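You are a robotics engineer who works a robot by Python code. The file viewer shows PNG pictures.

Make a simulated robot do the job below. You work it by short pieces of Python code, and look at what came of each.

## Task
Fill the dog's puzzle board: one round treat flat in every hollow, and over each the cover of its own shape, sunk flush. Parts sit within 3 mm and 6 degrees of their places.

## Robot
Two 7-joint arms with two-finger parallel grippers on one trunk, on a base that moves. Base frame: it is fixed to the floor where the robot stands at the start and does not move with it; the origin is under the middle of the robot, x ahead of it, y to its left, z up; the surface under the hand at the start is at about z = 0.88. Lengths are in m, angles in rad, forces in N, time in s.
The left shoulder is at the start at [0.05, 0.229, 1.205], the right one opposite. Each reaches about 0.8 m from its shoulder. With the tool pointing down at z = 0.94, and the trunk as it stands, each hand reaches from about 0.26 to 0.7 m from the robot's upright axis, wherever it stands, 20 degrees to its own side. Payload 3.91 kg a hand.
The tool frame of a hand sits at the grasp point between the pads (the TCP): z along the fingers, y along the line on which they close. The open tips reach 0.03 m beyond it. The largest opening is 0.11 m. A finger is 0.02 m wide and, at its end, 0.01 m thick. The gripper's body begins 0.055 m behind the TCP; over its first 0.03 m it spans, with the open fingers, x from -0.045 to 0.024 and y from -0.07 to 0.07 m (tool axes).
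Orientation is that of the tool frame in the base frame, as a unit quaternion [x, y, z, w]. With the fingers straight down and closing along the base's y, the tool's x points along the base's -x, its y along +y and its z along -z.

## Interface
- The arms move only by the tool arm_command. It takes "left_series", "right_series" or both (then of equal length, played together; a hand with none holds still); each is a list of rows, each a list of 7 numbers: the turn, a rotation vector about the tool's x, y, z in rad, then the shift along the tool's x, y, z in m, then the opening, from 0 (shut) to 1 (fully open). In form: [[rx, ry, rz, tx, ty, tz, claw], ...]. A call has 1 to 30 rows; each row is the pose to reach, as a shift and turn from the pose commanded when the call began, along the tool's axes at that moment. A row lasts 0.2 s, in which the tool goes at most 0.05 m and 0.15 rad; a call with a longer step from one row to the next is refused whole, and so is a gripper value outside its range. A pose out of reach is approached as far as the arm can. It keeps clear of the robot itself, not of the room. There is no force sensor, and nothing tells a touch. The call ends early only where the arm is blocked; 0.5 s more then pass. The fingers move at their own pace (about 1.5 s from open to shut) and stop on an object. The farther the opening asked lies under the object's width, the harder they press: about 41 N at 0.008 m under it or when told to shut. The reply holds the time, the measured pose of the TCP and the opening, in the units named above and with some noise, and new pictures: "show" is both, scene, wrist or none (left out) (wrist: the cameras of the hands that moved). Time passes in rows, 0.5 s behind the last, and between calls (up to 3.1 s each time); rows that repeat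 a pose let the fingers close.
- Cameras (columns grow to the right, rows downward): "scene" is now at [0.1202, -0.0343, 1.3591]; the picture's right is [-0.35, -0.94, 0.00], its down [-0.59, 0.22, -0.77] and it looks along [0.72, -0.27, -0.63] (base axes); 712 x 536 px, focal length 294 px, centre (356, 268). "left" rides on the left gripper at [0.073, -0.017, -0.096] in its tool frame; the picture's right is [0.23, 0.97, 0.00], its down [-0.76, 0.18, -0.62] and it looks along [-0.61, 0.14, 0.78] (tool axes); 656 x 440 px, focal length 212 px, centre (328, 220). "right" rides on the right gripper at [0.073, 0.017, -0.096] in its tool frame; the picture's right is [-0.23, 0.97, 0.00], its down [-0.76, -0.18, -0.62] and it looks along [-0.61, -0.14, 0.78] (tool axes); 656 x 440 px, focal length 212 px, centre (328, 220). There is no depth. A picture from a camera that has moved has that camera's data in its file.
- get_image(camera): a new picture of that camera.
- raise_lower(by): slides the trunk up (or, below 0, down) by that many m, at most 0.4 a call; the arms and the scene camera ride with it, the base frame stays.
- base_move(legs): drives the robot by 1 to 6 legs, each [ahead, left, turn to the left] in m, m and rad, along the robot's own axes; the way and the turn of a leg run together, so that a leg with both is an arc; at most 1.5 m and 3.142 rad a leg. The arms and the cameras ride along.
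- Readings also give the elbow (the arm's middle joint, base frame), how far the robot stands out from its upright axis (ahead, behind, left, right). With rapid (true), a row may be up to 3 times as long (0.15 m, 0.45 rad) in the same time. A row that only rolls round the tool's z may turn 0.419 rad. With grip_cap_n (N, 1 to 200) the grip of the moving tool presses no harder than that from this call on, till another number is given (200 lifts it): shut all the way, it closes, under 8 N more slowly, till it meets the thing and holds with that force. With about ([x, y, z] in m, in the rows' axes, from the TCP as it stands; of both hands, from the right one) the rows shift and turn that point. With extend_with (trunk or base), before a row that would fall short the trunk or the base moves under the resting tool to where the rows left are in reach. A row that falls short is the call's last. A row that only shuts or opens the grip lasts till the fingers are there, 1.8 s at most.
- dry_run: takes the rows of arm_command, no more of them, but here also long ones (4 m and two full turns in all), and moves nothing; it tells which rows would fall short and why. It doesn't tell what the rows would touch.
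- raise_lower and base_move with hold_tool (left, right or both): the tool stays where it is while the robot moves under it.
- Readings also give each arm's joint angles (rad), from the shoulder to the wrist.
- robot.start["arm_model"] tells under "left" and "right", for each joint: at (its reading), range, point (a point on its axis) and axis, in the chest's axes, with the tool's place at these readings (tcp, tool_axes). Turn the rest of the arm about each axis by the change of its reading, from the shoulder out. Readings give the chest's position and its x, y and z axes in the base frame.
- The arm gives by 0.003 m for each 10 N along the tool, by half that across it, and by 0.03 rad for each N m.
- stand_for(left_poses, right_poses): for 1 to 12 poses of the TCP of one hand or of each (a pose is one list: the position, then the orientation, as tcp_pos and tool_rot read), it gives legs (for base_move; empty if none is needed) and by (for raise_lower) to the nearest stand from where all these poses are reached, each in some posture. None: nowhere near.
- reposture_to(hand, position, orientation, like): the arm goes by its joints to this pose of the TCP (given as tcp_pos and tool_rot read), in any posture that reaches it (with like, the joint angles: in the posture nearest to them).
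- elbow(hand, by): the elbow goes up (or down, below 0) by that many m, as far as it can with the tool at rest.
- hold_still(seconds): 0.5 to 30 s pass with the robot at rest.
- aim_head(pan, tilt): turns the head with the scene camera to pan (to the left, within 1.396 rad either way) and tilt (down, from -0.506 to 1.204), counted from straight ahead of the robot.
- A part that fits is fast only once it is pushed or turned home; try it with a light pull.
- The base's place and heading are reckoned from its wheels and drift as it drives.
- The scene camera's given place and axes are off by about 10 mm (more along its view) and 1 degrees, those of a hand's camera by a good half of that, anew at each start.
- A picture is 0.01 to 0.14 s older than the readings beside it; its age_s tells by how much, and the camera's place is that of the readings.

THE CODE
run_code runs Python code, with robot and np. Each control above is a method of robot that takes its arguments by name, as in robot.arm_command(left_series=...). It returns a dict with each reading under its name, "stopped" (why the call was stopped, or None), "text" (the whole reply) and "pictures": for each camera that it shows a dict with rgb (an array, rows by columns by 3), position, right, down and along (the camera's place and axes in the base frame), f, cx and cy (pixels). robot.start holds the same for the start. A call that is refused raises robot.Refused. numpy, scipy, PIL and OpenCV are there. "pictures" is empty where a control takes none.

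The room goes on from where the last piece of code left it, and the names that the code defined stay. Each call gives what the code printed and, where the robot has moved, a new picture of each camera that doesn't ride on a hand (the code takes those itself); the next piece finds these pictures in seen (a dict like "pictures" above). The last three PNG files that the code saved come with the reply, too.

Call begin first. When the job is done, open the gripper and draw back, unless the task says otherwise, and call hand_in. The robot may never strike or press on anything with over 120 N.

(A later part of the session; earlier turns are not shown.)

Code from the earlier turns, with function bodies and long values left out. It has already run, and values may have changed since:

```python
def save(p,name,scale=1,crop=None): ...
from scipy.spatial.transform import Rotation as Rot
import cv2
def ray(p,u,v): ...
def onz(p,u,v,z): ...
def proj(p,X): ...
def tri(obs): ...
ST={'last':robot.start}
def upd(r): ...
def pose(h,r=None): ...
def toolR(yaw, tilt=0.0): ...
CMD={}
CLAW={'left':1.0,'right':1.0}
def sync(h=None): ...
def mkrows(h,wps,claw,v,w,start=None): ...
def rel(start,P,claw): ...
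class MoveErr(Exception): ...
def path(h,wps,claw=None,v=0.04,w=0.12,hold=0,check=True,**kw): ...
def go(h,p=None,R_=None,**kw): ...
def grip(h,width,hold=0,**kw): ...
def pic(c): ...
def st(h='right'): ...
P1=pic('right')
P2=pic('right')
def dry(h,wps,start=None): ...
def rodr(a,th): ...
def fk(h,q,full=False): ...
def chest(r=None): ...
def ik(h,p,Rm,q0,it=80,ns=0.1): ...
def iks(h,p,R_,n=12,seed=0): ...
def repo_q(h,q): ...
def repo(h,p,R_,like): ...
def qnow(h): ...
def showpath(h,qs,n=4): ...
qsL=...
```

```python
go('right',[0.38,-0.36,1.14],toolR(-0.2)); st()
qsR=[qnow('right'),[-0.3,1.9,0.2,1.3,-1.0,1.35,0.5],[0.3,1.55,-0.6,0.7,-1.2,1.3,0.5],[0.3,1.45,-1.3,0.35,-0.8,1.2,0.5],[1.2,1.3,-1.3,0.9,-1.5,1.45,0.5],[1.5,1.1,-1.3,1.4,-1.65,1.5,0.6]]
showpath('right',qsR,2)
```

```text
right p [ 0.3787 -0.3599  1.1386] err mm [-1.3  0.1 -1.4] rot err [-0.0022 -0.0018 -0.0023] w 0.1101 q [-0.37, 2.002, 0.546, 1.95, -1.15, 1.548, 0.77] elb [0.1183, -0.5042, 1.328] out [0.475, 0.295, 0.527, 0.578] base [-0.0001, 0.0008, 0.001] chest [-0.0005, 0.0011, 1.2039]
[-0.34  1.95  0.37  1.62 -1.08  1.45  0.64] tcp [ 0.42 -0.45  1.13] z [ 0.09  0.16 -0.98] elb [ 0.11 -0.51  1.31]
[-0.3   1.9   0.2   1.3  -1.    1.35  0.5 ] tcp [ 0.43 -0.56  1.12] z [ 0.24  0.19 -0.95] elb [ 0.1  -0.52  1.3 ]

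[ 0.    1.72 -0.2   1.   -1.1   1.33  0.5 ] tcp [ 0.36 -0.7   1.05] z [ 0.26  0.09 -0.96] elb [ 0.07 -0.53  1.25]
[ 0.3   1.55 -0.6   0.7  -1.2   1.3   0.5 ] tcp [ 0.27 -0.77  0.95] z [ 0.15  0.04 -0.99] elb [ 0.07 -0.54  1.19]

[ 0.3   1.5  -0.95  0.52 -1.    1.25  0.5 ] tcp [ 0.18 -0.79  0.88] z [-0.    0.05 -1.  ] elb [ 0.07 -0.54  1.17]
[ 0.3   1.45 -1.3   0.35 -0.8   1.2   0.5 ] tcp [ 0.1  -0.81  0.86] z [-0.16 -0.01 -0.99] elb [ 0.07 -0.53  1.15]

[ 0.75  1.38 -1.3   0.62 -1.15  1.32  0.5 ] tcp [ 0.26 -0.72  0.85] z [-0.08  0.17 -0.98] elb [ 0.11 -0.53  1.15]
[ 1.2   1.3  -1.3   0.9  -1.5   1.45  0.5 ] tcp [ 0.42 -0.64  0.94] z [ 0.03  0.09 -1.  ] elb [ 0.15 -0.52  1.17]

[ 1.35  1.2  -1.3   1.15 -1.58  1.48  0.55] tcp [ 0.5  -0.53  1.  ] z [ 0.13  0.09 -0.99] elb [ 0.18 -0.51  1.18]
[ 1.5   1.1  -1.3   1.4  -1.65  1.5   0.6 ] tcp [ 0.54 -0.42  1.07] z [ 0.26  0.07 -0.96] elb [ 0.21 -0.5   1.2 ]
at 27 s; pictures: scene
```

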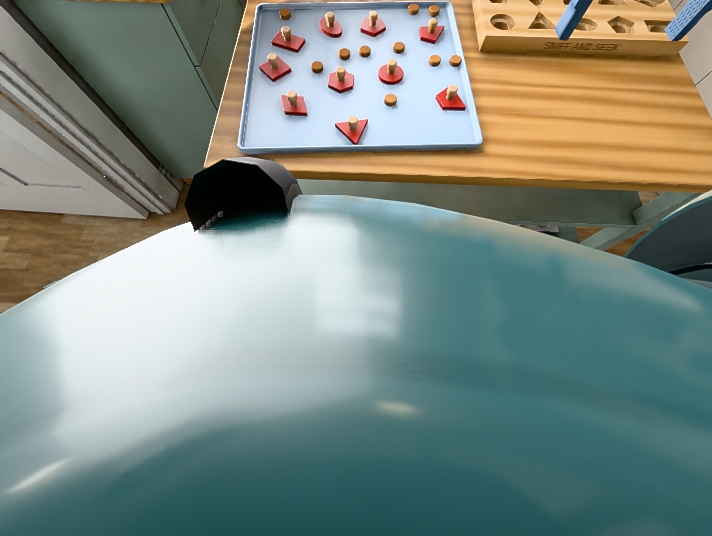

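```python
qsR=[qnow('right'),[-0.3,1.9,0.2,1.1,-1.0,1.35,0.5],[0.0,1.9,-0.7,0.25,-0.8,1.5,0.5],[1.2,1.65,-0.8,0.7,-1.7,1.6,0.5],[1.5,1.1,-1.2,1.4,-1.75,1.5,0.6]]
showpath('right',qsR,3)
zs=[fk('right',np.array(a)+(np.array(b)-a)*s)[0][2]+1.204 for a,b in zip(qsR[:-1],qsR[1:]) for s in np.linspace(0,1,10)]
print(min(zs))
if min(zs)>1.05:
    for q in qsR[1:3]: repo_q('right',q)
```

```text
[-0.35  1.97  0.43  1.67 -1.1   1.48  0.68] tcp [ 0.42 -0.43  1.14] z [ 0.08  0.12 -0.99] elb [ 0.11 -0.51  1.32]
[-0.32  1.93  0.32  1.38 -1.05  1.42  0.59] tcp [ 0.44 -0.52  1.14] z [ 0.2   0.16 -0.97] elb [ 0.1  -0.52  1.31]
[-0.3   1.9   0.2   1.1  -1.    1.35  0.5 ] tcp [ 0.43 -0.63  1.14] z [ 0.33  0.12 -0.94] elb [ 0.1  -0.52  1.3 ]

[-0.2   1.9  -0.1   0.82 -0.93  1.4   0.5 ] tcp [ 0.35 -0.73  1.12] z [ 0.26  0.02 -0.97] elb [ 0.09 -0.52  1.3 ]
[-0.1   1.9  -0.4   0.53 -0.87  1.45  0.5 ] tcp [ 0.24 -0.81  1.13] z [ 0.17 -0.09 -0.98] elb [ 0.08 -0.52  1.29]
[ 0.    1.9  -0.7   0.25 -0.8   1.5   0.5 ] tcp [ 0.12 -0.86  1.17] z [ 0.07 -0.22 -0.97] elb [ 0.06 -0.53  1.29]

[ 0.4   1.82 -0.73  0.4  -1.1   1.53  0.5 ] tcp [ 0.13 -0.84  1.11] z [ 0.12 -0.09 -0.99] elb [ 0.04 -0.53  1.27]
[ 0.8   1.73 -0.77  0.55 -1.4   1.57  0.5 ] tcp [ 0.18 -0.82  1.09] z [ 0.18 -0.05 -0.98] elb [ 0.03 -0.54  1.24]
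[ 1.2   1.65 -0.8   0.7  -1.7   1.6   0.5 ] tcp [ 0.24 -0.81  1.12] z [ 0.27 -0.11 -0.96] elb [ 0.05 -0.54  1.22]

[ 1.3   1.47 -0.93  0.93 -1.72  1.57  0.53] tcp [ 0.39 -0.72  1.1 ] z [ 0.29 -0.06 -0.96] elb [ 0.1  -0.53  1.2 ]
[ 1.4   1.28 -1.07  1.17 -1.73  1.53  0.57] tcp [ 0.5  -0.59  1.1 ] z [ 0.32 -0.03 -0.95] elb [ 0.15 -0.52  1.2 ]
[ 1.5   1.1  -1.2   1.4  -1.75  1.5   0.6 ] tcp [ 0.56 -0.43  1.11] z [ 0.37  0.01 -0.93] elb [ 0.21 -0.5   1.2 ]

1.0886864916501948
None
right p [ 0.4309 -0.6268  1.1381] err mm [0. 0. 0.] rot err [0. 0. 0.] w 0.1101 q [-0.304, 1.878, 0.239, 1.107, -1.037, 1.368, 0.51] elb [0.0966, -0.5229, 1.2917] out [0.494, 0.295, 0.526, 0.734] base [-0.0002, 0.0008, 0.001] chest [0.0002, 0.0001, 1.2024]
None
right p [ 0.1206 -0.8599  1.1678] err mm [0. 0. 0.] rot err [0. 0. 0.] w 0.1101 q [0.093, 1.901, -0.675, 0.302, -0.915, 1.491, 0.532] elb [0.0586, -0.5249, 1.295] out [0.295, 0.295, 0.526, 0.924] base [-0.0002, 0.0008, 0.001] chest [-0.0004, -0.0002, 1.2039]
at 32 s; pictures: scene
```

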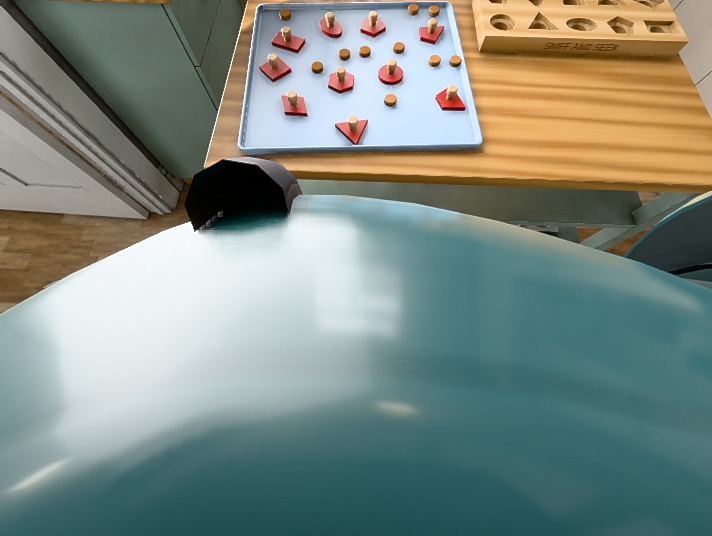

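```python
for q in qsR[3:]: repo_q('right',q)
go('right',[0.52,-0.36,1.12],toolR(-0.235,0.25)); st()
P3=pic('right'); save(P3,'a.png')
go('right',[0.58,-0.12,1.12],toolR(-0.235,0.35)); st()
P4=pic('right'); save(P4,'b.png')
r=upd(robot.aim_head(pan=-0.45,tilt=0.8))
for z in (0.88,0.89,0.9): print(onz(P1,9,119,z),onz(P1,300,121,z),onz(P1,615,123,z))
```

```text
None
right p [ 0.2425 -0.811   1.1154] err mm [0. 0. 0.] rot err [0. 0. 0.] w 0.1101 q [1.04, 1.674, -0.712, 0.71, -1.628, 1.573, 0.506] elb [0.0403, -0.5413, 1.2275] out [0.314, 0.295, 0.526, 0.899] base [-0.0002, 0.0008, 0.001] chest [-0.0003, 0.001, 1.2021]
None
right p [ 0.5588 -0.4334  1.1071] err mm [0. 0. 0.] rot err [0. 0. 0.] w 0.1101 q [1.461, 1.098, -1.152, 1.407, -1.768, 1.51, 0.604] elb [0.2096, -0.4981, 1.1949] out [0.601, 0.295, 0.526, 0.56] base [-0.0002, 0.0008, 0.001] chest [0.0003, 0.0011, 1.2046]
right p [ 0.5204 -0.3603  1.1204] err mm [ 0.4 -0.3  0.4] rot err [0.0006 0.0017 0.0068] w 0.1101 q [1.539, 1.033, -1.213, 1.606, -1.756, 1.724, 0.756] elb [0.2252, -0.487, 1.2062] out [0.585, 0.295, 0.526, 0.553] base [-0.0002, 0.0008, 0.001] chest [-0.0001, 0.0001, 1.205]
right p [ 0.5784 -0.1181  1.1209] err mm [-1.6  1.9  0.9] rot err [ 0.002  -0.0024  0.0034] w 0.1101 q [1.588, 0.41, -1.292, 1.408, -1.936, 1.724, 1.157] elb [0.3417, -0.3335, 1.2168] out [0.629, 0.295, 0.526, 0.405] base [-0.0002, 0.0008, 0.001] chest [-0.0002, -0.0001, 1.205]
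[0.511  0.1996 0.88  ] [ 0.3979 -0.273   0.88  ] [ 0.2748 -0.7884  0.88  ]
[0.5101 0.1855 0.89  ] [ 0.3999 -0.2748  0.89  ] [ 0.2801 -0.7767  0.89  ]
[0.5092 0.1714 0.9   ] [ 0.402  -0.2765  0.9   ] [ 0.2854 -0.765   0.9   ]
at 42 s; pictures: scene, a.png, b.png
```

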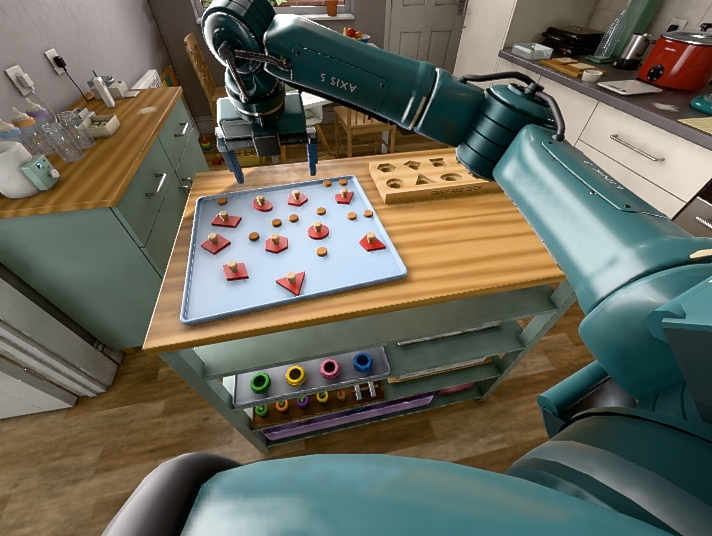

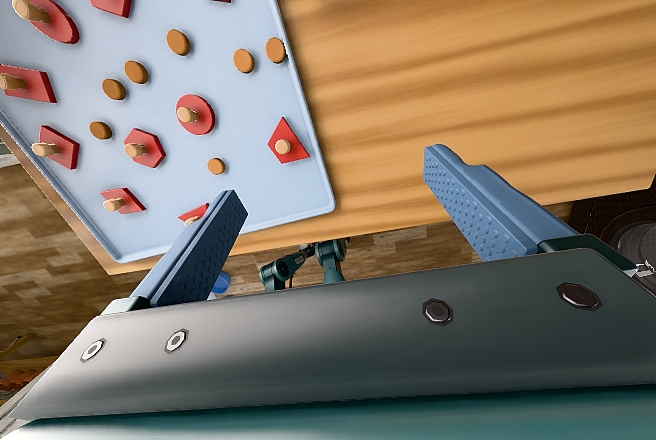

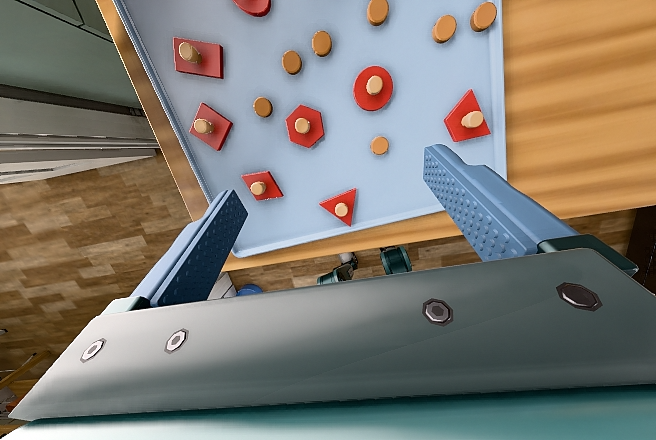

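```python
# table frame (u ahead from the front edge, w to the left) in the odometry frame
TF={'th':-0.2347}; TF['o']=0.453*np.array([np.cos(TF['th']),np.sin(TF['th'])])
def R2(a): return np.array([[np.cos(a),-np.sin(a)],[np.sin(a),np.cos(a)]])
def t2o(P):
    P=np.array(P,float); Q=P.copy(); Q[...,:2]=P[...,:2]@R2(TF['th']).T+TF['o']; return Q
def o2t(P):
    P=np.array(P,float); Q=P.copy(); Q[...,:2]=(P[...,:2]-TF['o'])@R2(TF['th']); return Q
def tR(yaw,tilt=0): return toolR(yaw+TF['th'],tilt)
def wrap(a): return (a+np.pi)%(2*np.pi)-np.pi
def baseT():
    b=ST['last']['robot x, y, heading']; return np.r_[o2t(b[:2]),wrap(b[2]-TF['th'])]
def bmove(legs,**kw):
    t0=ST['last']['time_s']; r=upd(robot.base_move(legs=[list(map(float,l)) for l in legs],**kw)); sync()
    if r['stopped']: print('BASE STOPPED',r['stopped'])
    return r,r['time_s']-t0
def bgoto(u,w,verbose=True):
    b=baseT(); d=R2(-b[2])@(np.array([u,w])-b[:2])
    r,dt=bmove([[d[0],d[1],0]])
    if verbose: print('base',baseT(),'dt',round(dt,2))
    if r['stopped']: raise MoveErr('base')
    return r
r,dt=bmove([[0,0,np.radians(60)-baseT()[2]]]); print(baseT(),dt); st()
bgoto(-0.453,-0.30); st()
print(o2t(CMD['right'][0]))
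wp=[(t2o([0.0,-0.05,1.12]),tR(0.5,0.3)),(t2o([0.12,-0.3,1.12]),tR(0.1,0.3))]
print(dry('right',wp))
```

```text
[-0.4515  0.0008  1.0867] 2.3999999999999986
right p [0.4695 0.3581 1.1219] err mm [0. 0. 0.] rot err [0. 0. 0.] w 0.1101 q [1.588, 0.41, -1.292, 1.41, -1.936, 1.724, 1.157] elb [0.4769, 0.0382, 1.2161] out [0.629, 0.295, 0.526, 0.405] base [0.0016, 0.0004, 0.852] chest [-0.0002, 0.0003, 1.205]
base [-0.4542 -0.302   1.0937] dt 2.3
right p [0.3953 0.0676 1.1225] err mm [0. 0. 0.] rot err [0. 0. 0.] w 0.1101 q [1.588, 0.412, -1.292, 1.41, -1.936, 1.723, 1.157] elb [0.405, -0.2492, 1.2159] out [0.629, 0.295, 0.526, 0.405] base [-0.0714, -0.2934, 0.859] chest [-0.0728, -0.2914, 1.2051]
[-0.0843  0.1577  1.1225]
every row is in reach
at 47 s; pictures: scene
```

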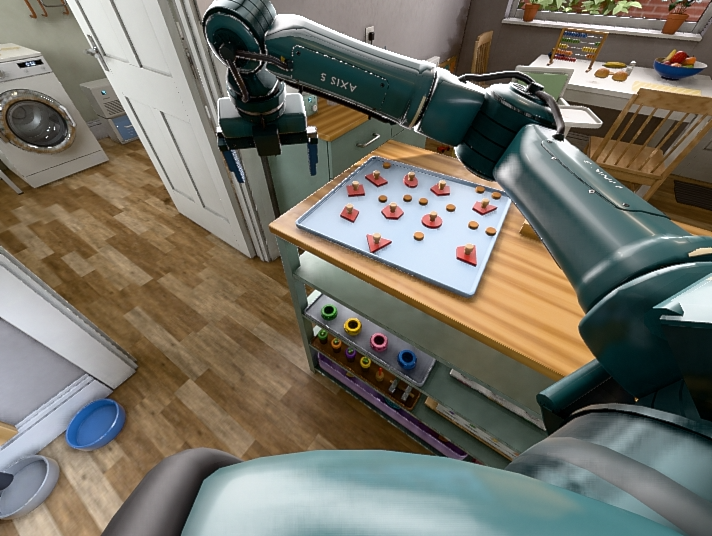

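```python
path('right',wp); st()
for u in (-0.425,-0.40,-0.375,-0.35):
    bgoto(u,-0.31)
P5=pic('right'); save(P5,'a.png'); st()
```

```text
right p [ 0.4885 -0.4235  1.1185] err mm [ 0.9746  1.5271 -1.5   ] rot err [ 0.0018 -0.0018  0.0015] w 0.1101 q [1.52, 1.951, -1.178, 2.194, -1.639, 1.738, 1.203] elb [0.2932, -0.6714, 1.2174] out [0.331, 0.295, 0.526, 0.583] base [-0.0716, -0.2939, 0.859] chest [-0.0725, -0.2904, 1.2045]
base [-0.4271 -0.3074  1.0917] dt 1.2
base [-0.4026 -0.307   1.0937] dt 1.1
base [-0.3743 -0.3141  1.0907] dt 1.2
base [-0.3464 -0.3113  1.1017] dt 1.2
right p [ 0.594  -0.4566  1.1186] err mm [0. 0. 0.] rot err [0. 0. 0.] w 0.1101 q [1.518, 1.95, -1.178, 2.194, -1.642, 1.738, 1.204] elb [0.3992, -0.705, 1.2201] out [0.331, 0.295, 0.526, 0.584] base [0.0313, -0.3276, 0.867] chest [0.0313, -0.3238, 1.2046]
at 55 s; pictures: scene, a.png
```

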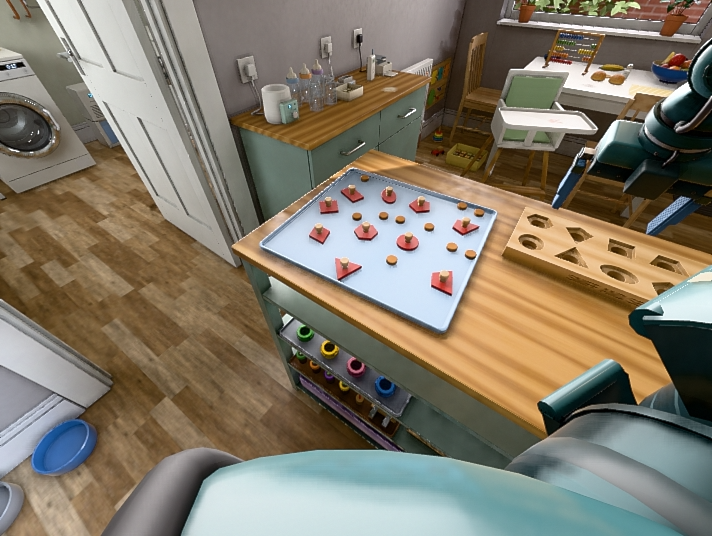

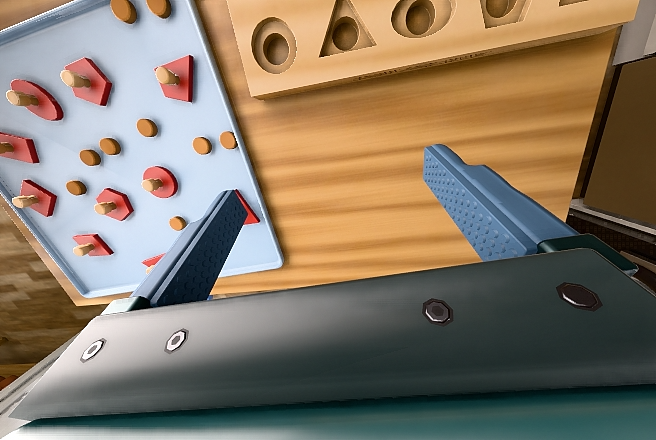

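```python
print([o2t(onz(P5,*uv,0.92)) for uv in [(275,47),(345,35),(418,15),(250,97),(632,20)]])
wp=[(t2o([0.36,-0.43,1.07]),tR(0.23,0.6))]
print(dry('right',wp))
path('right',wp); st()
P6=pic('right'); save(P6,'a.png',2)
```

```text
[array([ 0.3798, -0.2469,  0.92  ]), array([ 0.3797, -0.3317,  0.92  ]), array([ 0.3863, -0.4141,  0.92  ]), array([ 0.3319, -0.2027,  0.92  ]), array([ 0.3502, -0.6371,  0.92  ])]
every row is in reach
right p [ 0.6885 -0.6073  1.0697] err mm [-2.2139 -0.0247 -0.3   ] rot err [-0.0019  0.0008  0.0041] w 0.1101 q [1.569, 2.251, -1.499, 1.909, -1.866, 1.121, 0.581] elb [0.3135, -0.7376, 1.206] out [0.295, 0.295, 0.526, 0.744] base [0.0314, -0.3276, 0.867] chest [0.0314, -0.3244, 1.2048]
at 56 s; pictures: scene, a.png
```

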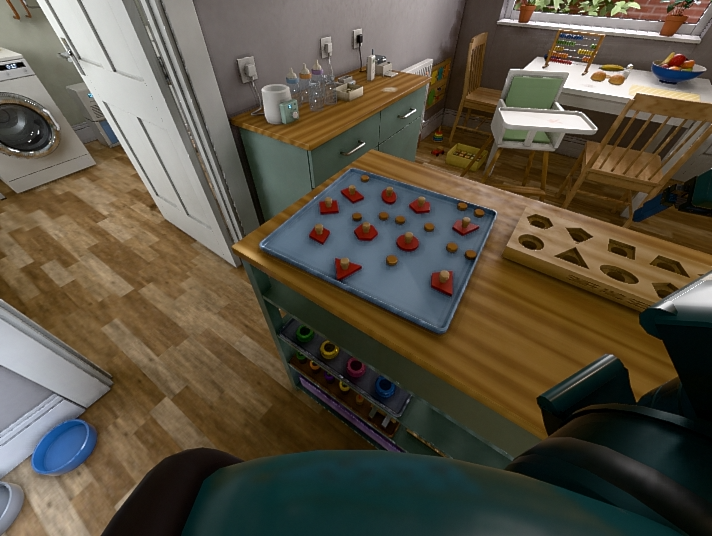

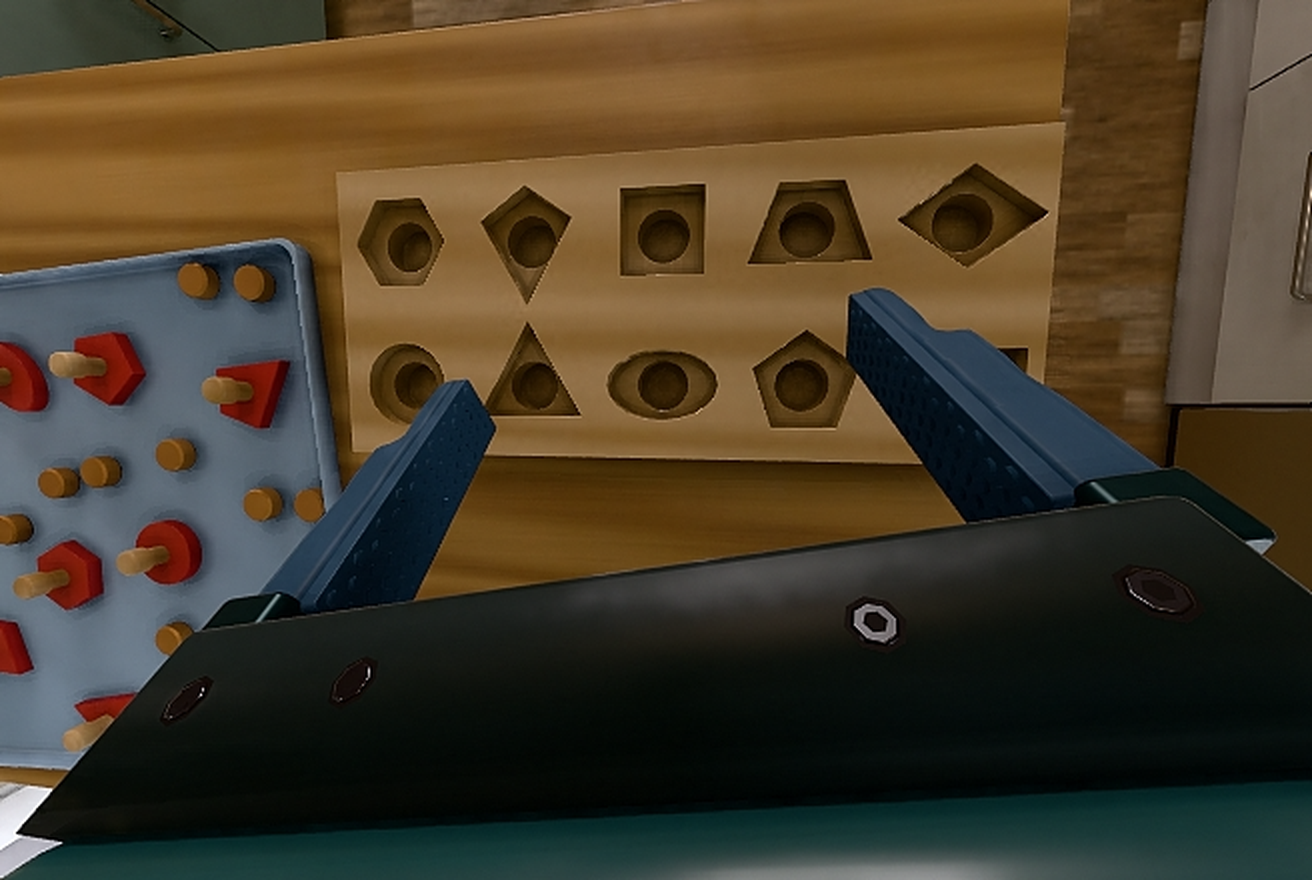

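```python
def picn(c='right',n=3):
    ps=[pic(c) for i in range(n)]
    p=dict(ps[-1]); p['rgb']=np.mean([np.asarray(q['rgb'],np.float32) for q in ps],0); return p
def settle(h='right',n=1):
    return upd(robot.arm_command(**{h+'_series':[[0,0,0,0,0,0,CLAW[h]]]*n}))
VB=[]
views=[([0.36,-0.43,1.07],0.23,0.6),([0.38,-0.33,1.02],0.2,0.5),([0.38,-0.52,1.02],0.0,0.5),([0.40,-0.42,1.0],0.0,0.15),([0.36,-0.32,1.0],0.8,0.1),([0.38,-0.33,1.03],1.5,0.1),
([0.36,-0.42,1.02],2.3,0.0),([0.34,-0.42,1.03],3.0,-0.05),([0.36,-0.45,1.03],1.5,0.2),([0.38,-0.45,1.12],0.2,0.4),([0.37,-0.52,1.02],-0.7,0.2),([0.38,-0.5,1.03],-1.5,0.1),([0.34,-0.42,1.03],-2.2,0.0),([0.36,-0.40,1.06],-1.0,0.3),([0.36,-0.43,1.05],0.2,0.7)]
for P,yaw,tilt in views:
    wp=[(t2o(P),tR(yaw,tilt))]
    t=dry('right',wp)
    if 'every row' not in t: print(P,yaw,tilt,t[:200]); continue
    path('right',wp,hold=2); VB.append(picn()); print(len(VB)-1,P,yaw,tilt,qnow('right'),ST['last']['time_s'])
def sheet(ims,cols=3,scale=0.66,gain=1.0):
    ims=[cv2.resize(np.clip(np.asarray(i['rgb'] if isinstance(i,dict) else i,np.float32)*gain,0,255).astype(np.uint8),None,fx=scale,fy=scale,interpolation=cv2.INTER_AREA if scale<1 else cv2.INTER_CUBIC) for i in ims]
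    while len(ims)%cols: ims.append(np.zeros_like(ims[0]))
    return np.vstack([np.hstack(ims[i:i+cols]) for i in range(0,len(ims),cols)])
save(sheet(VB,4,0.55),'a.png')
a=pic('right');b=pic('right'); print(np.std(a['rgb'].astype(float)-b['rgb']),a['position'],b['position'],a['age_s'],b['age_s'])
```

```text
0 [0.36, -0.43, 1.07] 0.23 0.6 [ 1.569  2.251 -1.499  1.911 -1.866  1.122  0.585] 56.8
1 [0.38, -0.33, 1.02] 0.2 0.5 [ 1.517  1.925 -1.592  1.801 -1.944  1.152  0.86 ] 58.3
2 [0.38, -0.52, 1.02] 0.0 0.5 [ 1.543  2.279 -1.62   1.688 -1.824  1.065  0.576] 59.7
3 [0.4, -0.42, 1.0] 0.0 0.15 [ 1.48   1.874 -1.566  1.389 -1.614  1.377  0.616] 60.9
4 [0.36, -0.32, 1.0] 0.8 0.1 [ 1.475  1.768 -1.543  1.534 -1.56   1.405  0.058] 63.0
5 [0.38, -0.33, 1.03] 1.5 0.1 [ 1.517  1.726 -1.478  1.367 -1.503  1.539 -0.77 ] 64.6
6 [0.36, -0.42, 1.02] 2.3 0.0 [ 1.52   1.916 -1.522  1.459 -1.555  1.576 -1.663] 66.6
7 [0.34, -0.42, 1.03] 3.0 -0.05 [ 1.511  1.991 -1.487  1.606 -1.585  1.571 -2.295] 68.4
8 [0.36, -0.45, 1.03] 1.5 0.2 [ 1.562  2.028 -1.524  1.408 -1.407  1.508 -1.031] 71.5
9 [0.38, -0.45, 1.12] 0.2 0.4 [ 1.527  2.1   -1.265  1.635 -1.7    1.473  0.422] 74.2
10 [0.37, -0.52, 1.02] -0.7 0.2 [ 1.494  2.089 -1.538  1.478 -1.714  1.464  1.194] 76.4
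11 [0.38, -0.5, 1.03] -1.5 0.1 [ 1.487  1.95  -1.48   1.29  -1.637  1.628  1.932] 78.2
12 [0.34, -0.42, 1.03] -2.2 0.0 [ 1.548  1.969 -1.506  1.559 -1.566  1.614  2.885] 80.0
13 [0.36, -0.4, 1.06] -1.0 0.3 [ 1.478  1.85  -1.388  1.616 -1.836  1.745  1.819] 82.7
14 [0.36, -0.43, 1.05] 0.2 0.7 [ 1.497  2.29  -1.578  1.977 -2.011  0.937  0.749] 85.4
1.1003955296651962 [ 0.6817 -0.623   1.1716] [ 0.6817 -0.623   1.1716] 0.073 0.073
at 85 s; pictures: scene, a.png
```

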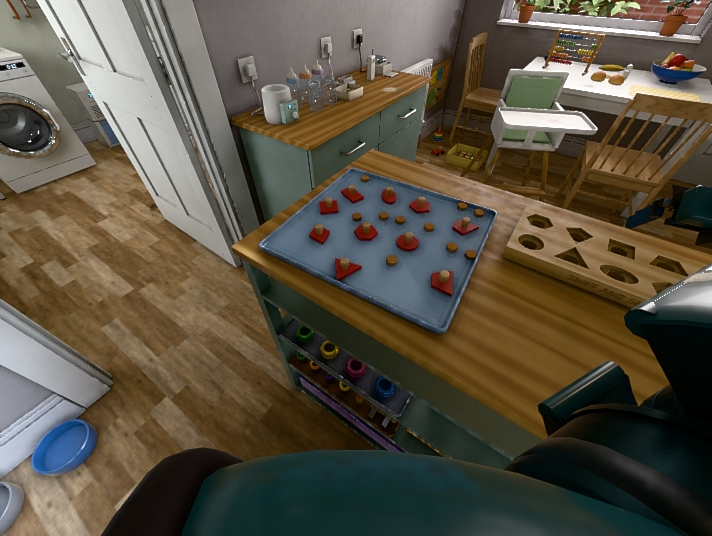

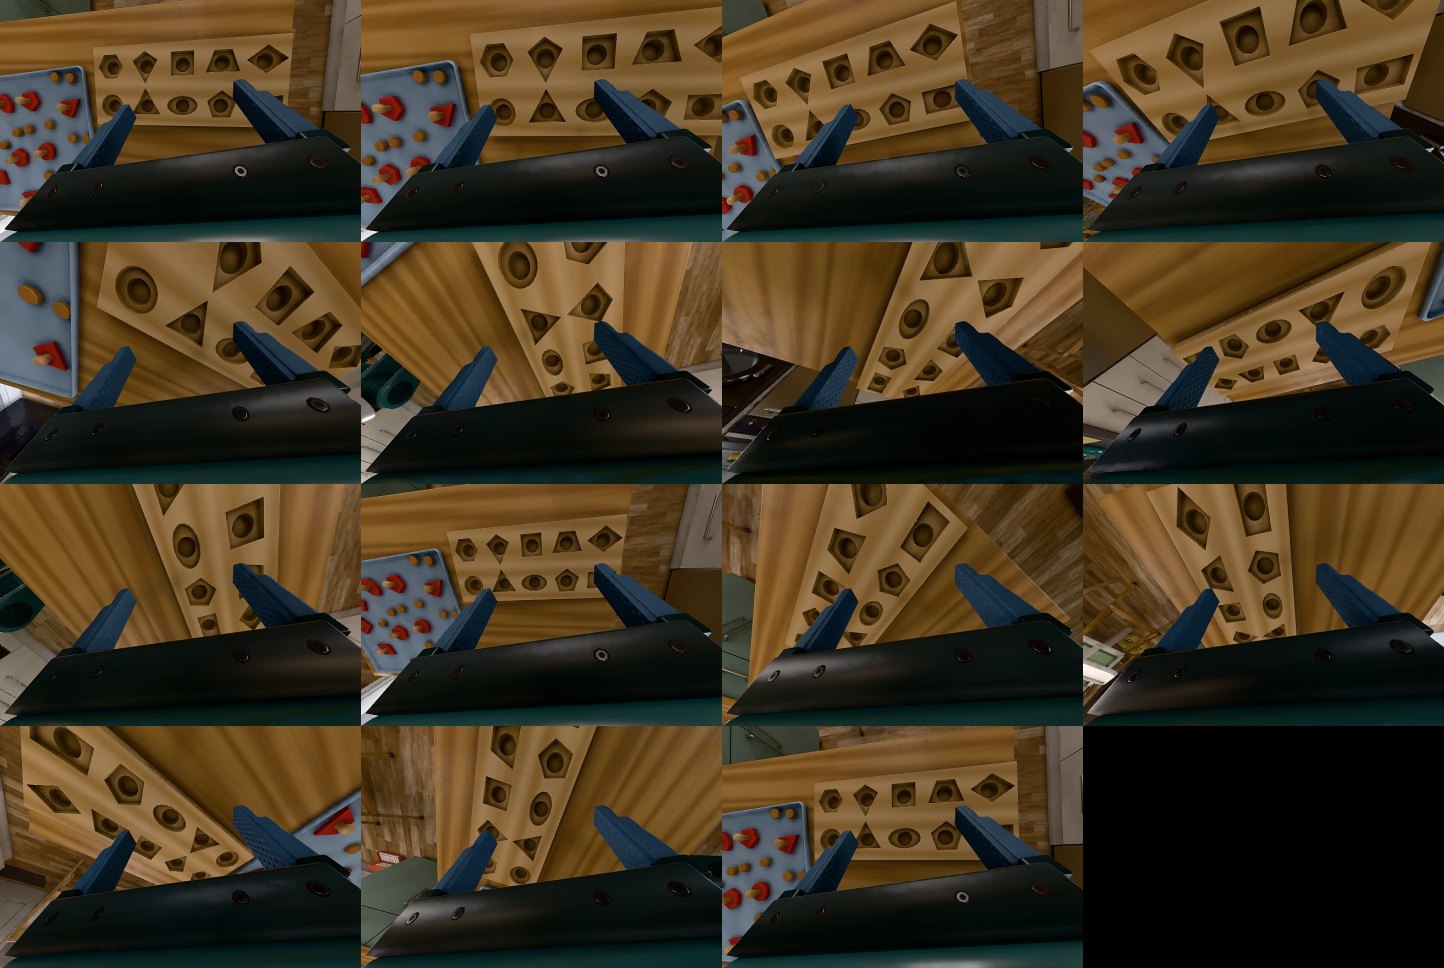

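```python
import pickle
from scipy.optimize import least_squares
from scipy.ndimage import map_coordinates, gaussian_filter, gaussian_filter1d
CAL={'dr':np.zeros(3),'dt':np.zeros(3),'f':212.4,'k1':0.0,'cx':327.5,'cy':219.5}
def camnom(p):
    M=np.array([p['right'],p['down'],p['along']]).T; U,_,Vt=np.linalg.svd(M); return np.array(p['position'],float),U@Vt
def cam(p,C=None):
    C=C or CAL; o,M=camnom(p); return o+M@C['dt'],M@Rot.from_rotvec(C['dr']).as_matrix()
def cproj(oM,X,C=None):
    C=C or CAL; o,M=oM; d=(np.asarray(X,float)-o)@M; xy=d[...,:2]/np.maximum(d[...,2:],1e-4)
    r2=np.minimum((xy**2).sum(-1,keepdims=True),5); return xy*(1+C['k1']*r2)*C['f']+[C['cx'],C['cy']]
def pr(p,X): return cproj(cam(p),X)
def bp(p,uv,z):
    o,M=cam(p); xy=(np.asarray(uv,float)-[CAL['cx'],CAL['cy']])/CAL['f']; x0=xy.copy()
    for i in range(5): xy=x0/(1+CAL['k1']*(xy**2).sum(-1,keepdims=True))
    d=np.concatenate([xy,np.ones(xy.shape[:-1]+(1,))],-1)@M.T
    return o+d*((z-o[2])/d[...,2:])
def rect(p,u0,u1,w0,w1,z,res=0.0005,fr=None):
    fr=fr or t2o
    U,W=np.meshgrid(np.arange(u1,u0,-res),np.arange(w1,w0,-res),indexing='ij')
    uv=pr(p,fr(np.stack([U,W,np.full_like(U,z)],-1))).astype(np.float32)
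    return cv2.remap(np.asarray(p['rgb'],np.float32),uv[...,0],uv[...,1],cv2.INTER_CUBIC)
# static mask of the open gripper
def gmask_open():
    m=np.ones((440,656),np.uint8)
    cv2.fillPoly(m,[np.array([(0,425),(98,312),(108,296),(130,294),(180,222),(218,186),(237,186),(252,214),(212,297),(478,258),(420,182),(420,143),(444,140),(468,160),(492,163),(582,231),(592,230),(642,268),(656,300),(656,440),(0,440)],np.int32)],0)
    return m
GM=gmask_open()
save(sheet([rect(p,0.31,0.54,-0.68,-0.18,0.92,0.001) for p in VB],3,1.0,1.4),'a.png')
```

```text
at 85 s; pictures: a.png
```

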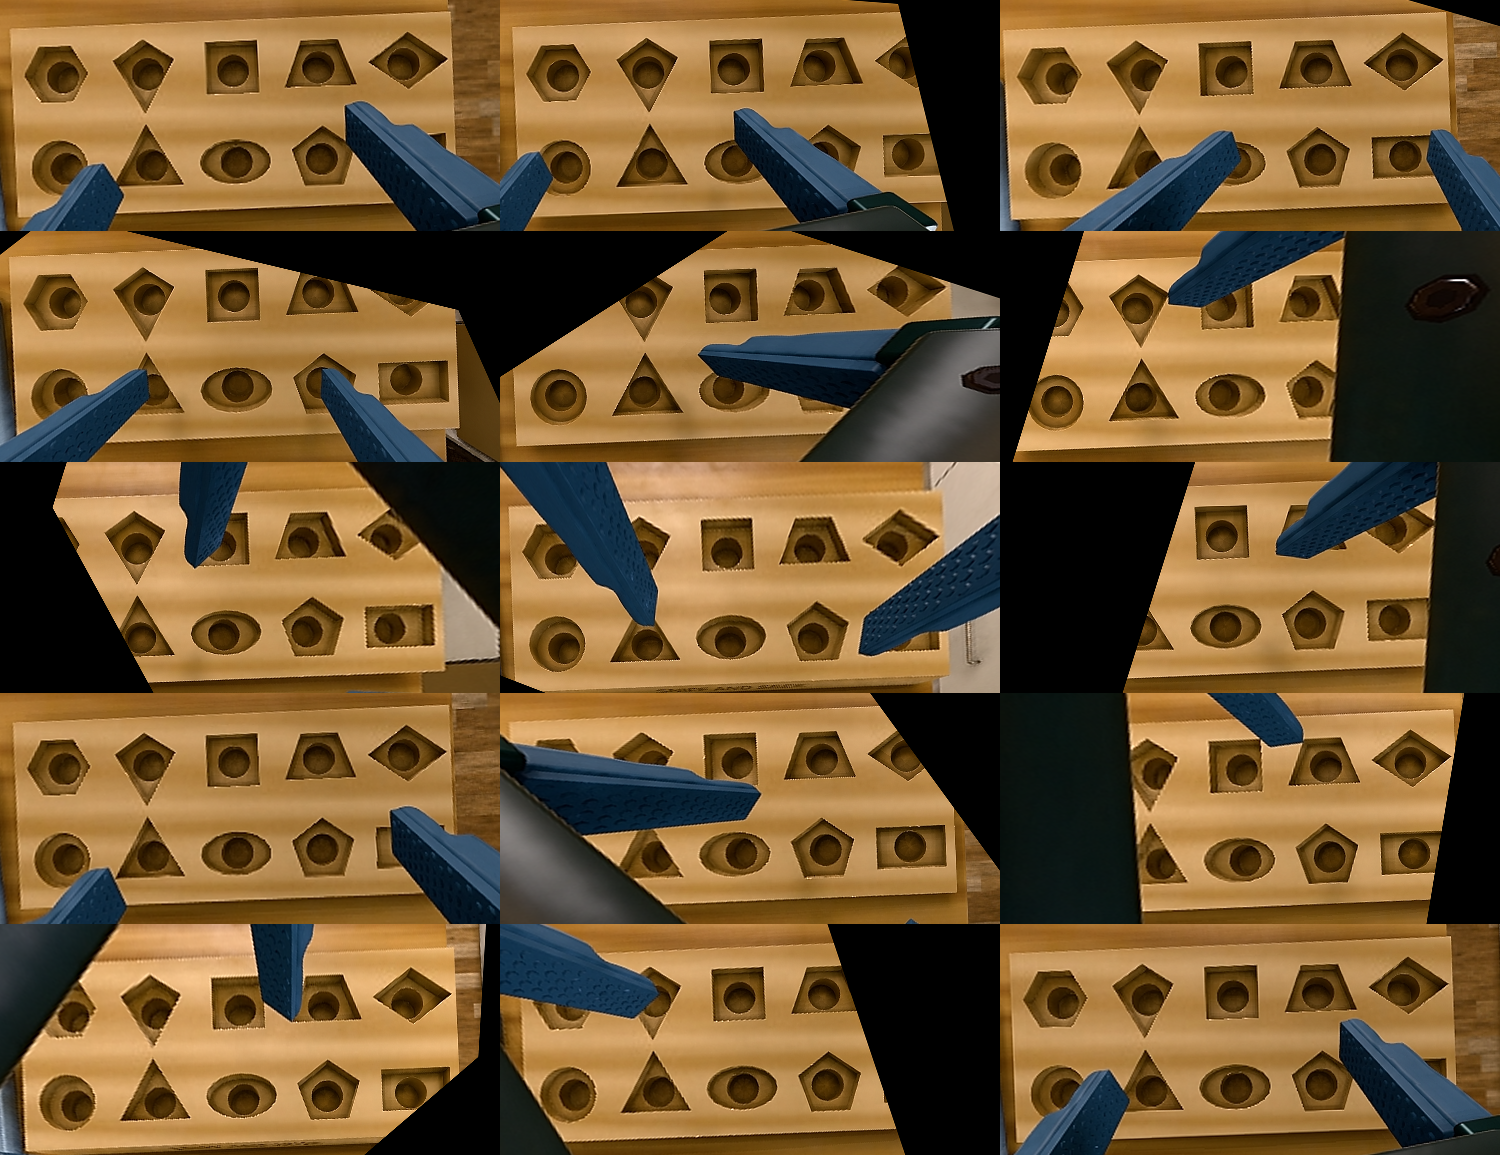

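```python
def px2t(a): a=np.array(a,float); return np.stack([0.54-a[...,1]*.001,-0.18-a[...,0]*.001],-1)
POLY={'hex':[(40,46),(72,45),(88,72),(73,101),(41,102),(25,75)],'kite':[(144,38),(174,62),(146,111),(114,64)],'square':[(205,42),(258,40),(260,93),(207,95)],
'trap':[(300,40),(340,39),(356,84),(286,87)],'rhomb':[(407,31),(447,58),(409,88),(368,61)],'tri':[(147,124),(184,184),(115,187)],
'pent':[(322,124),(353,146),(342,182),(305,183),(292,148)],'rect':[(377,135),(446,133),(447,174),(378,176)]}
SH={k:px2t(v).ravel() for k,v in POLY.items()}
SH['circle']=np.r_[px2t((60,167)),0.0275]; SH['ellipse']=np.r_[px2t((236,161)),0.022,0.035,0.04]
NAMES=['hex','kite','square','trap','rhomb','circle','tri','ellipse','pent','rect']
def outline(name,par,n=8):
    # points and outward normals
    if name in('circle','ellipse') or name.startswith('disc'):
        a,b,th=(par[2],par[2],0) if len(par)==3 else par[2:5]
        t=np.linspace(0,2*np.pi,n*5,endpoint=False)
        P=np.stack([a*np.cos(t),b*np.sin(t)],-1); N=np.stack([np.cos(t)/a,np.sin(t)/b],-1); N/=np.linalg.norm(N,axis=1,keepdims=True)
        return P@R2(th).T+par[:2],N@R2(th).T
    V=np.reshape(par,(-1,2)); c=V.mean(0); Ps=[];Ns=[]
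    for A,B in zip(V,np.roll(V,-1,0)):
        s=np.linspace(0.12,0.88,n)[:,None]; d=(B-A)/np.linalg.norm(B-A); nn=np.array([d[1],-d[0]])
        if nn@(A-c)<0: nn=-nn
        Ps.append(A+(B-A)*s); Ns.append(np.tile(nn,(n,1)))
    return np.vstack(Ps),np.vstack(Ns)
def z3(P,z): P=np.asarray(P,float); return np.concatenate([P[...,:2],np.full(P.shape[:-1]+(1,),z)],-1)
def lum(p):
    if 'lum' not in p: p['lum']=np.asarray(p['rgb'],np.float32)@np.array([.3,.59,.11],np.float32)
    return p['lum']
def samp(img,uv): return map_coordinates(img,[uv[...,1],uv[...,0]],order=1,mode='nearest')
def inmask(uv,mask,m=3):
    ok=(uv[...,0]>m)&(uv[...,0]<655-m)&(uv[...,1]>m)&(uv[...,1]<439-m)
    return ok&(mask[np.clip(uv[...,1],0,439).astype(int),np.clip(uv[...,0],0,655).astype(int)]>0)
def imnormal(proj_f,X,N):
    T=np.stack([-N[...,1],N[...,0],0*N[...,0]],-1); uv=proj_f(X); t=proj_f(X+T*1e-4)-uv; nn=proj_f(X+z3(N,0)*1e-4)-uv
    n=np.stack([t[...,1],-t[...,0]],-1); n/=np.linalg.norm(n,axis=-1,keepdims=True)+1e-12; n*=np.sign((n*nn).sum(-1,keepdims=True))
    return uv,n
def findedge(img,uv,n,rng=3.0,sign=1,sig=None):
    s=np.arange(-rng-1.5,rng+1.51,0.25); t=np.stack([-n[:,1],n[:,0]],-1)
    prof=np.mean([samp(img,uv[:,None]+n[:,None]*s[None,:,None]+t[:,None]*k) for k in(-1.5,-0.75,0,0.75,1.5)],0)
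    g=gaussian_filter1d(prof,2.0,axis=1,order=1)*4*sign
    gg=g.copy()
    if sig: gg=gg*np.exp(-0.5*(s/sig)**2)
    gg[:,np.abs(s)>rng]=-1e9; i=gg.argmax(1); k=np.arange(len(i))
    a,b,c=g[k,i-1],g[k,i],g[k,i+1]; den=a-2*b+c; off=np.clip(np.where(den<-1e-9,0.5*(a-c)/np.minimum(den,-1e-9),0),-1,1)
    d=s[i]+off*0.25
    return uv+n*d[:,None],b,np.abs(s[i])<rng-0.2
def boardpts(SHp,n=8):
    o=[outline(k,SHp[k],n) for k in NAMES]; return np.vstack([a for a,b in o]),np.vstack([b for a,b in o])
def coarse(p,P,N,z,fr,rng=0.018,step=0.001,mask=None):
    img=gaussian_filter(lum(p),0.8); best=(-1e9,None); oM=cam(p); mask=GM if mask is None else mask
    D=np.array([(a,b) for a in np.arange(-rng,rng+1e-6,step) for b in np.arange(-rng,rng+1e-6,step)])
    A=cproj(oM,fr(z3(P[None]+D[:,None]+N*0.002,z))); B=cproj(oM,fr(z3(P[None]+D[:,None]-N*0.002,z)))
    ok=inmask(A,mask)&inmask(B,mask); sc=((samp(img,A)-samp(img,B))*ok).sum(1)
    return D[sc.argmax()]
zb=0.92; P,N=boardpts(SH); OBS=[]
for i,p in enumerate(VB):
    d=coarse(p,P,N,zb,t2o); uv,n=imnormal(lambda X:pr(p,t2o(X)),z3(P+d,zb),N)
    e,g,ok=findedge(lum(p),uv,n,4); ok&=inmask(uv,GM)&(g>4); OBS.append((np.where(ok)[0],e[ok],n[ok])); print(i,d,ok.sum())
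def unpack(x,freeshape):
    C=dict(CAL); C['dr']=x[0:3];C['dt']=x[3:6];C['f']=x[6];C['k1']=x[7];C['cx']=x[8];C['cy']=x[9]; z=x[10]; k=11; S={}
    for nm in NAMES: S[nm]=x[k:k+len(SH[nm])]; k+=len(SH[nm])
    return C,z,S,x[k:].reshape(-1,6)
def BA(sp=0.0003,sr=0.001):
    x0=np.r_[CAL['dr'],CAL['dt'],CAL['f'],CAL['k1'],CAL['cx'],CAL['cy'],zb,np.concatenate([SH[k] for k in NAMES]),np.zeros(6*len(VB))]
    def res(x):
        C,z,S,D=unpack(x,True); P,_=boardpts(S); X=t2o(z3(P,z)); out=[]
        for p,(ix,e,n),d in zip(VB,OBS,D):
            o,M=cam(p,C); r=((cproj((o+d[:3],rodr(d[3:]/(np.linalg.norm(d[3:])+1e-12),np.linalg.norm(d[3:]))@M),X[ix],C)-e)*n).sum(1); out.append(r)
        out.append((D/[sp,sp,sp,sr,sr,sr]).ravel()*0.5); out.append([(x[8]-327.5)/3,(x[9]-219.5)/3,(x[6]-212.4)/3])
        return np.concatenate(out)
    s=least_squares(res,x0,loss='soft_l1',f_scale=0.4,x_scale='jac',max_nfev=15)
    return unpack(s.x,True),s
for it in range(3):
    (C,zb,SH,D),s=BA(); CAL.update(C); print(it,CAL,zb,'rms',np.sqrt(np.mean(s.fun**2)),np.median(np.abs(s.fun)))
    P,N=boardpts(SH); OBS=[]
    for p in VB:
        uv,n=imnormal(lambda X:pr(p,t2o(X)),z3(P,zb),N); e,g,ok=findedge(lum(p),uv,n,2.5); ok&=inmask(uv,GM)&(g>4); OBS.append((np.where(ok)[0],e[ok],n[ok]))
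print(D*1000)
```

```text
0 [0.    0.001] 301
1 [ 0.001 -0.003] 265
2 [-0.002  0.007] 307
3 [0.003 0.   ] 274
4 [0.002 0.002] 204
5 [-0.004  0.006] 210
6 [-0.009  0.011] 233
7 [-0.014  0.005] 282
8 [-0.003  0.011] 166
9 [0. 0.] 319
10 [0.001 0.002] 225
11 [-0.005 -0.003] 229
12 [-0.011 -0.005] 298
13 [-0.003 -0.006] 230
14 [-0.001  0.001] 292
0 {'dr': array([-0.0012, -0.    ,  0.001 ]), 'dt': array([0.0001, 0.0005, 0.0009]), 'f': np.float64(212.90668490518325), 'k1': np.float64(0.001265999273485811), 'cx': np.float64(327.4475510765453), 'cy': np.float64(219.2471213610689)} 0.9194444661075084 rms 0.6698754507693612 0.16720892979610985
1 {'dr': array([-0.0025, -0.0007,  0.0014]), 'dt': array([0.0005, 0.0002, 0.0015]), 'f': np.float64(213.0970303657759), 'k1': np.float64(-0.00012889970084390968), 'cx': np.float64(327.6234534386103), 'cy': np.float64(219.27459031039692)} 0.9191102778369958 rms 0.7517833407348197 0.20037195597307442
2 {'dr': array([-0.0074, -0.0047,  0.0075]), 'dt': array([ 0.0019, -0.0023,  0.0066]), 'f': np.float64(215.6879085342265), 'k1': np.float64(0.00020928740176857233), 'cx': np.float64(327.6895628047808), 'cy': np.float64(219.66313166738706)} 0.9159717609349273 rms 0.7560381563676397 0.20611393128508299
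[[ -0.0222  -0.364    0.2044  -1.3123   0.2404   0.6135]
 [  0.0354   0.6062  -1.6416   0.1397   0.3558   0.7462]
 [ -0.0374  -0.2608  -0.0178   0.0729   0.1583   0.0617]
 [ -0.6343   0.8402  -0.1471  -1.006    0.3536  -0.7357]
 [ -0.1746  -1.4509   0.2029   0.3129   0.2587  -0.2225]
 [  0.2158  -2.2011   0.7166  -0.9017  -0.744    4.7431]
 [ -0.3165   0.4631  -0.0685   1.0369   0.014    0.1107]
 [ -1.7636  -0.0651   2.0459  -0.3641  -0.0404  -0.9062]
 [  1.6547   0.9686  -0.0571   1.5522  -0.8256   0.9464]
 [  0.4256   0.0308   2.262    0.2564  -0.5318  -0.1662]
 [ -0.0052  -0.0906  -0.5331  -0.1357   0.5131  -1.205 ]
 [ -0.0469   0.7842  -0.2492   0.9997  -4.7479 -10.5845]
 [ -0.0404  -0.6167   0.0675  -0.7459  -0.0349  -5.6171]
 [  2.3774   1.0442  -0.0095   0.2467  -2.7296   0.1215]
 [  0.0795  -0.4386  -0.2493  -2.9545  -0.0476   0.8219]]
at 85 s; pictures: none, as the robot has not moved
```

```python
def gn(res,x0,eps,nrob,scale=0.4,it=6):
    x=np.array(x0,float); eps=np.broadcast_to(eps,x.shape)
    for k in range(it):
        r=res(x); w=np.ones(len(r)); n=len(r) if nrob is None else nrob
        sc=max(scale,1.5*np.median(np.abs(r[:n]))); w[:n]=1/np.sqrt(1+(r[:n]/sc)**2)
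        J=np.stack([(res(x+np.eye(len(x))[i]*eps[i])-r) for i in range(len(x))],1)
        dx=np.linalg.lstsq(J*w[:,None],-r*w,rcond=None)[0]; x=x+dx*eps
    return x,res(x),J*w[:,None]/eps
def BA(sp=0.0002,sr=0.0007,it=5):
    x0=np.r_[CAL['dr'],CAL['dt'],CAL['f'],CAL['k1'],CAL['cx'],CAL['cy'],zb,np.concatenate([SH[k] for k in NAMES]),np.zeros(6*len(VB))]
    noms=[camnom(p) for p in VB]
    def res(x):
        C,z,S,D=unpack(x,True); P,_=boardpts(S); X=t2o(z3(P,z)); out=[]; dR=Rot.from_rotvec(C['dr']).as_matrix(); DR=Rot.from_rotvec(D[:,3:]).as_matrix()
        for (o,M),(ix,e,n),d,dd in zip(noms,OBS,D,DR):
            out.append(((cproj((o+M@C['dt']+d[:3],dd@M@dR),X[ix],C)-e)*n).sum(1))
        out.append((D/[sp,sp,sp,sr,sr,sr]).ravel()*0.7); out.append([(x[8]-327.5)/1,(x[9]-219.5)/1,(x[6]-212.4)/1])
        return np.concatenate(out)
    eps=np.full(len(x0),1e-6); eps[[6,8,9]]=1e-3
    n=sum(len(o[0]) for o in OBS); x,r,J=gn(res,x0,eps,n,it=it)
    return unpack(x,True),r[:n],np.sqrt(np.diag(np.linalg.inv(J.T@J)))[:11]*0.5
for it in range(3):
    (C,zb,SH,D),r,sd=BA(); CAL.update(C); print(it,CAL,zb,'rms',np.sqrt(np.mean(r**2)),np.median(np.abs(r)))
    P,N=boardpts(SH); OBS=[]
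    for p in VB:
        uv,n=imnormal(lambda X:pr(p,t2o(X)),z3(P,zb),N); e,g,ok=findedge(lum(p),uv,n,2.0); ok&=inmask(uv,GM)&(g>4); OBS.append((np.where(ok)[0],e[ok],n[ok]))
print(sd); print(D*1000)
```

```text
0 {'dr': array([-0.002 , -0.0047,  0.0088]), 'dt': array([ 0.0027, -0.0001,  0.0128]), 'f': np.float64(212.76415429310484), 'k1': np.float64(-0.0003079476333809757), 'cx': np.float64(328.4411488076302), 'cy': np.float64(219.3923223536781)} 0.9166934926039363 rms 0.8163363944561851 0.17977402834395367
1 {'dr': array([-0.0032, -0.0038,  0.0071]), 'dt': array([0.0023, 0.0006, 0.0152]), 'f': np.float64(212.7123592900804), 'k1': np.float64(-0.0004143588404601374), 'cx': np.float64(328.4293395690437), 'cy': np.float64(219.51957440308715)} 0.9163872041262505 rms 0.5623522624162589 0.14032672319715375
2 {'dr': array([-0.004 , -0.0025,  0.0038]), 'dt': array([0.0017, 0.0008, 0.0171]), 'f': np.float64(212.60017653556875), 'k1': np.float64(-0.0002200427843634746), 'cx': np.float64(328.1089786061493), 'cy': np.float64(219.31374826718258)} 0.9156830872395162 rms 0.36762122229465233 0.12147734938361976
[0.0007 0.0004 0.0007 0.0001 0.0002 0.0003 0.2332 0.0003 0.1298 0.1932 0.0003]
[[-0.0681  0.1716 -0.0811  0.4288  0.3125  0.3311]
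 [-0.334  -0.1758 -0.2765 -0.2345  0.8987  0.069 ]
 [ 0.3899 -0.3807  0.0868 -0.9231 -1.1359 -0.5559]
 [-0.5198  0.5667 -0.1733  0.4301  1.2443  0.0394]
 [ 0.3051 -0.0692  0.2741 -0.6223 -0.6202 -0.2505]
 [ 0.4343  0.1006  0.2436 -0.1409 -1.0471  0.9739]
 [-0.2056 -0.2424  0.0966 -1.1337  0.5609  0.302 ]
 [-0.0678 -0.2772  0.1251 -0.9964 -0.1366 -0.2305]
 [ 0.3594 -0.0537  0.0134 -0.0152 -0.8814  0.1718]
 [ 0.2859  0.6567 -0.1514  2.4013 -1.0385 -0.4318]
 [-0.3437 -0.182  -0.1985 -0.6116  0.981  -0.3908]
 [-0.3213  0.07   -0.46   -0.2726  1.3853 -0.3491]
 [-0.1065 -0.1171  0.1248 -0.6649  0.1584  0.1895]
 [ 0.367  -0.0083  0.2372  0.2476 -1.3032 -0.16  ]
 [-0.1747 -0.0593  0.1392 -0.479   0.3182  0.455 ]]
at 85 s; pictures: none, as the robot has not moved
```

```python
def reobs(rng):
    global OBS
    P,N=boardpts(SH); OBS=[]
    for p in VB:
        uv,n=imnormal(lambda X:pr(p,t2o(X)),z3(P,zb),N); e,g,ok=findedge(lum(p),uv,n,rng); ok&=inmask(uv,GM)&(g>4); OBS.append((np.where(ok)[0],e[ok],n[ok]))
for it in range(4):
    reobs(3.0 if it<2 else 2.0)
    (C,zb,SH,D),r,sd=BA(); CAL.update(C); print(it,{k:np.round(v,4) for k,v in CAL.items()},zb,'rms',np.sqrt(np.mean(r**2)),np.median(np.abs(r)),len(r))
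print(D*1000)
def overlay(p,curves,scale=2,crop=None,gain=1.4,col=(0,255,0)):
    im=cv2.resize(np.clip(np.asarray(p['rgb'],np.float32)*gain,0,255).astype(np.uint8),None,fx=scale,fy=scale,interpolation=cv2.INTER_CUBIC)
    for j,c in enumerate(curves):
        cc=col
        if isinstance(c,tuple): c,cc=c
        for q in np.reshape(c,(-1,2)):
            if np.all(np.abs(q)<5000): cv2.circle(im,(int(round(((q[0]+.5)*scale-.5)*8)),int(round(((q[1]+.5)*scale-.5)*8))),8,cc,-1,cv2.LINE_AA,3)
    if crop: im=im[int(crop[1]*scale):int(crop[3]*scale),int(crop[0]*scale):int(crop[2]*scale)]
    return im
P,N=boardpts(SH)
save(np.vstack([overlay(VB[i],[pr(VB[i],t2o(z3(P,zb)))],2,(0,0,656,240)) for i in (3,11)]),'a.png')
```

```text
0 {'dr': array([-0.0041, -0.0022,  0.0033]), 'dt': array([0.0016, 0.0011, 0.0173]), 'f': np.float64(212.5681), 'k1': np.float64(-0.0002), 'cx': np.float64(328.0344), 'cy': np.float64(219.5857)} 0.9156714064181428 rms 0.3295233646027243 0.1230833670457418 3829
1 {'dr': array([-0.0041, -0.0022,  0.0033]), 'dt': array([0.0016, 0.0011, 0.0173]), 'f': np.float64(212.5639), 'k1': np.float64(-0.0002), 'cx': np.float64(328.0303), 'cy': np.float64(219.5829)} 0.9156732842832611 rms 0.33218898587321183 0.12408462025282557 3828
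2 {'dr': array([-0.0041, -0.0022,  0.0033]), 'dt': array([0.0016, 0.0011, 0.0173]), 'f': np.float64(212.5842), 'k1': np.float64(-0.0002), 'cx': np.float64(328.0425), 'cy': np.float64(219.562)} 0.9156908163897584 rms 0.25140444825033653 0.12109866914069517 3788
3 {'dr': array([-0.004 , -0.0022,  0.0033]), 'dt': array([0.0016, 0.0011, 0.0173]), 'f': np.float64(212.5885), 'k1': np.float64(-0.0002), 'cx': np.float64(328.0479), 'cy': np.float64(219.5611)} 0.9156923733307547 rms 0.2506793620796289 0.12084276505764324 3787
[[-0.0832  0.1935 -0.0752  0.5161  0.3737  0.311 ]
 [-0.3405 -0.2074 -0.2919 -0.3064  0.9383  0.1268]
 [ 0.4334 -0.354   0.1196 -0.8383 -1.2308 -0.5194]
 [-0.5516  0.5828 -0.1986  0.314   1.3585 -0.4091]
 [ 0.353  -0.0729  0.264  -0.6413 -0.7019 -0.3365]
 [ 0.4559  0.1529  0.2619 -0.0553 -1.0896  0.903 ]
 [-0.2969 -0.138   0.1765 -1.0841  0.7306  0.6303]
 [ 0.0318 -0.3513  0.0841 -1.1232 -0.1475 -0.1135]
 [ 0.3587 -0.1531 -0.1021 -0.1471 -0.9137 -0.1002]
 [ 0.2688  0.6798 -0.1576  2.4818 -0.9521 -0.4299]
 [-0.3306 -0.2139 -0.1658 -0.6269  0.9785 -0.3483]
 [-0.4003  0.0681 -0.4443 -0.1643  1.5615 -0.473 ]
 [-0.0521 -0.1216  0.1111 -0.853   0.1655  0.5432]
 [ 0.3391 -0.0288  0.2695  0.141  -1.2337 -0.0764]
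 [-0.1857 -0.0362  0.1487 -0.3926  0.3582  0.5233]]
at 85 s; pictures: a.png
```

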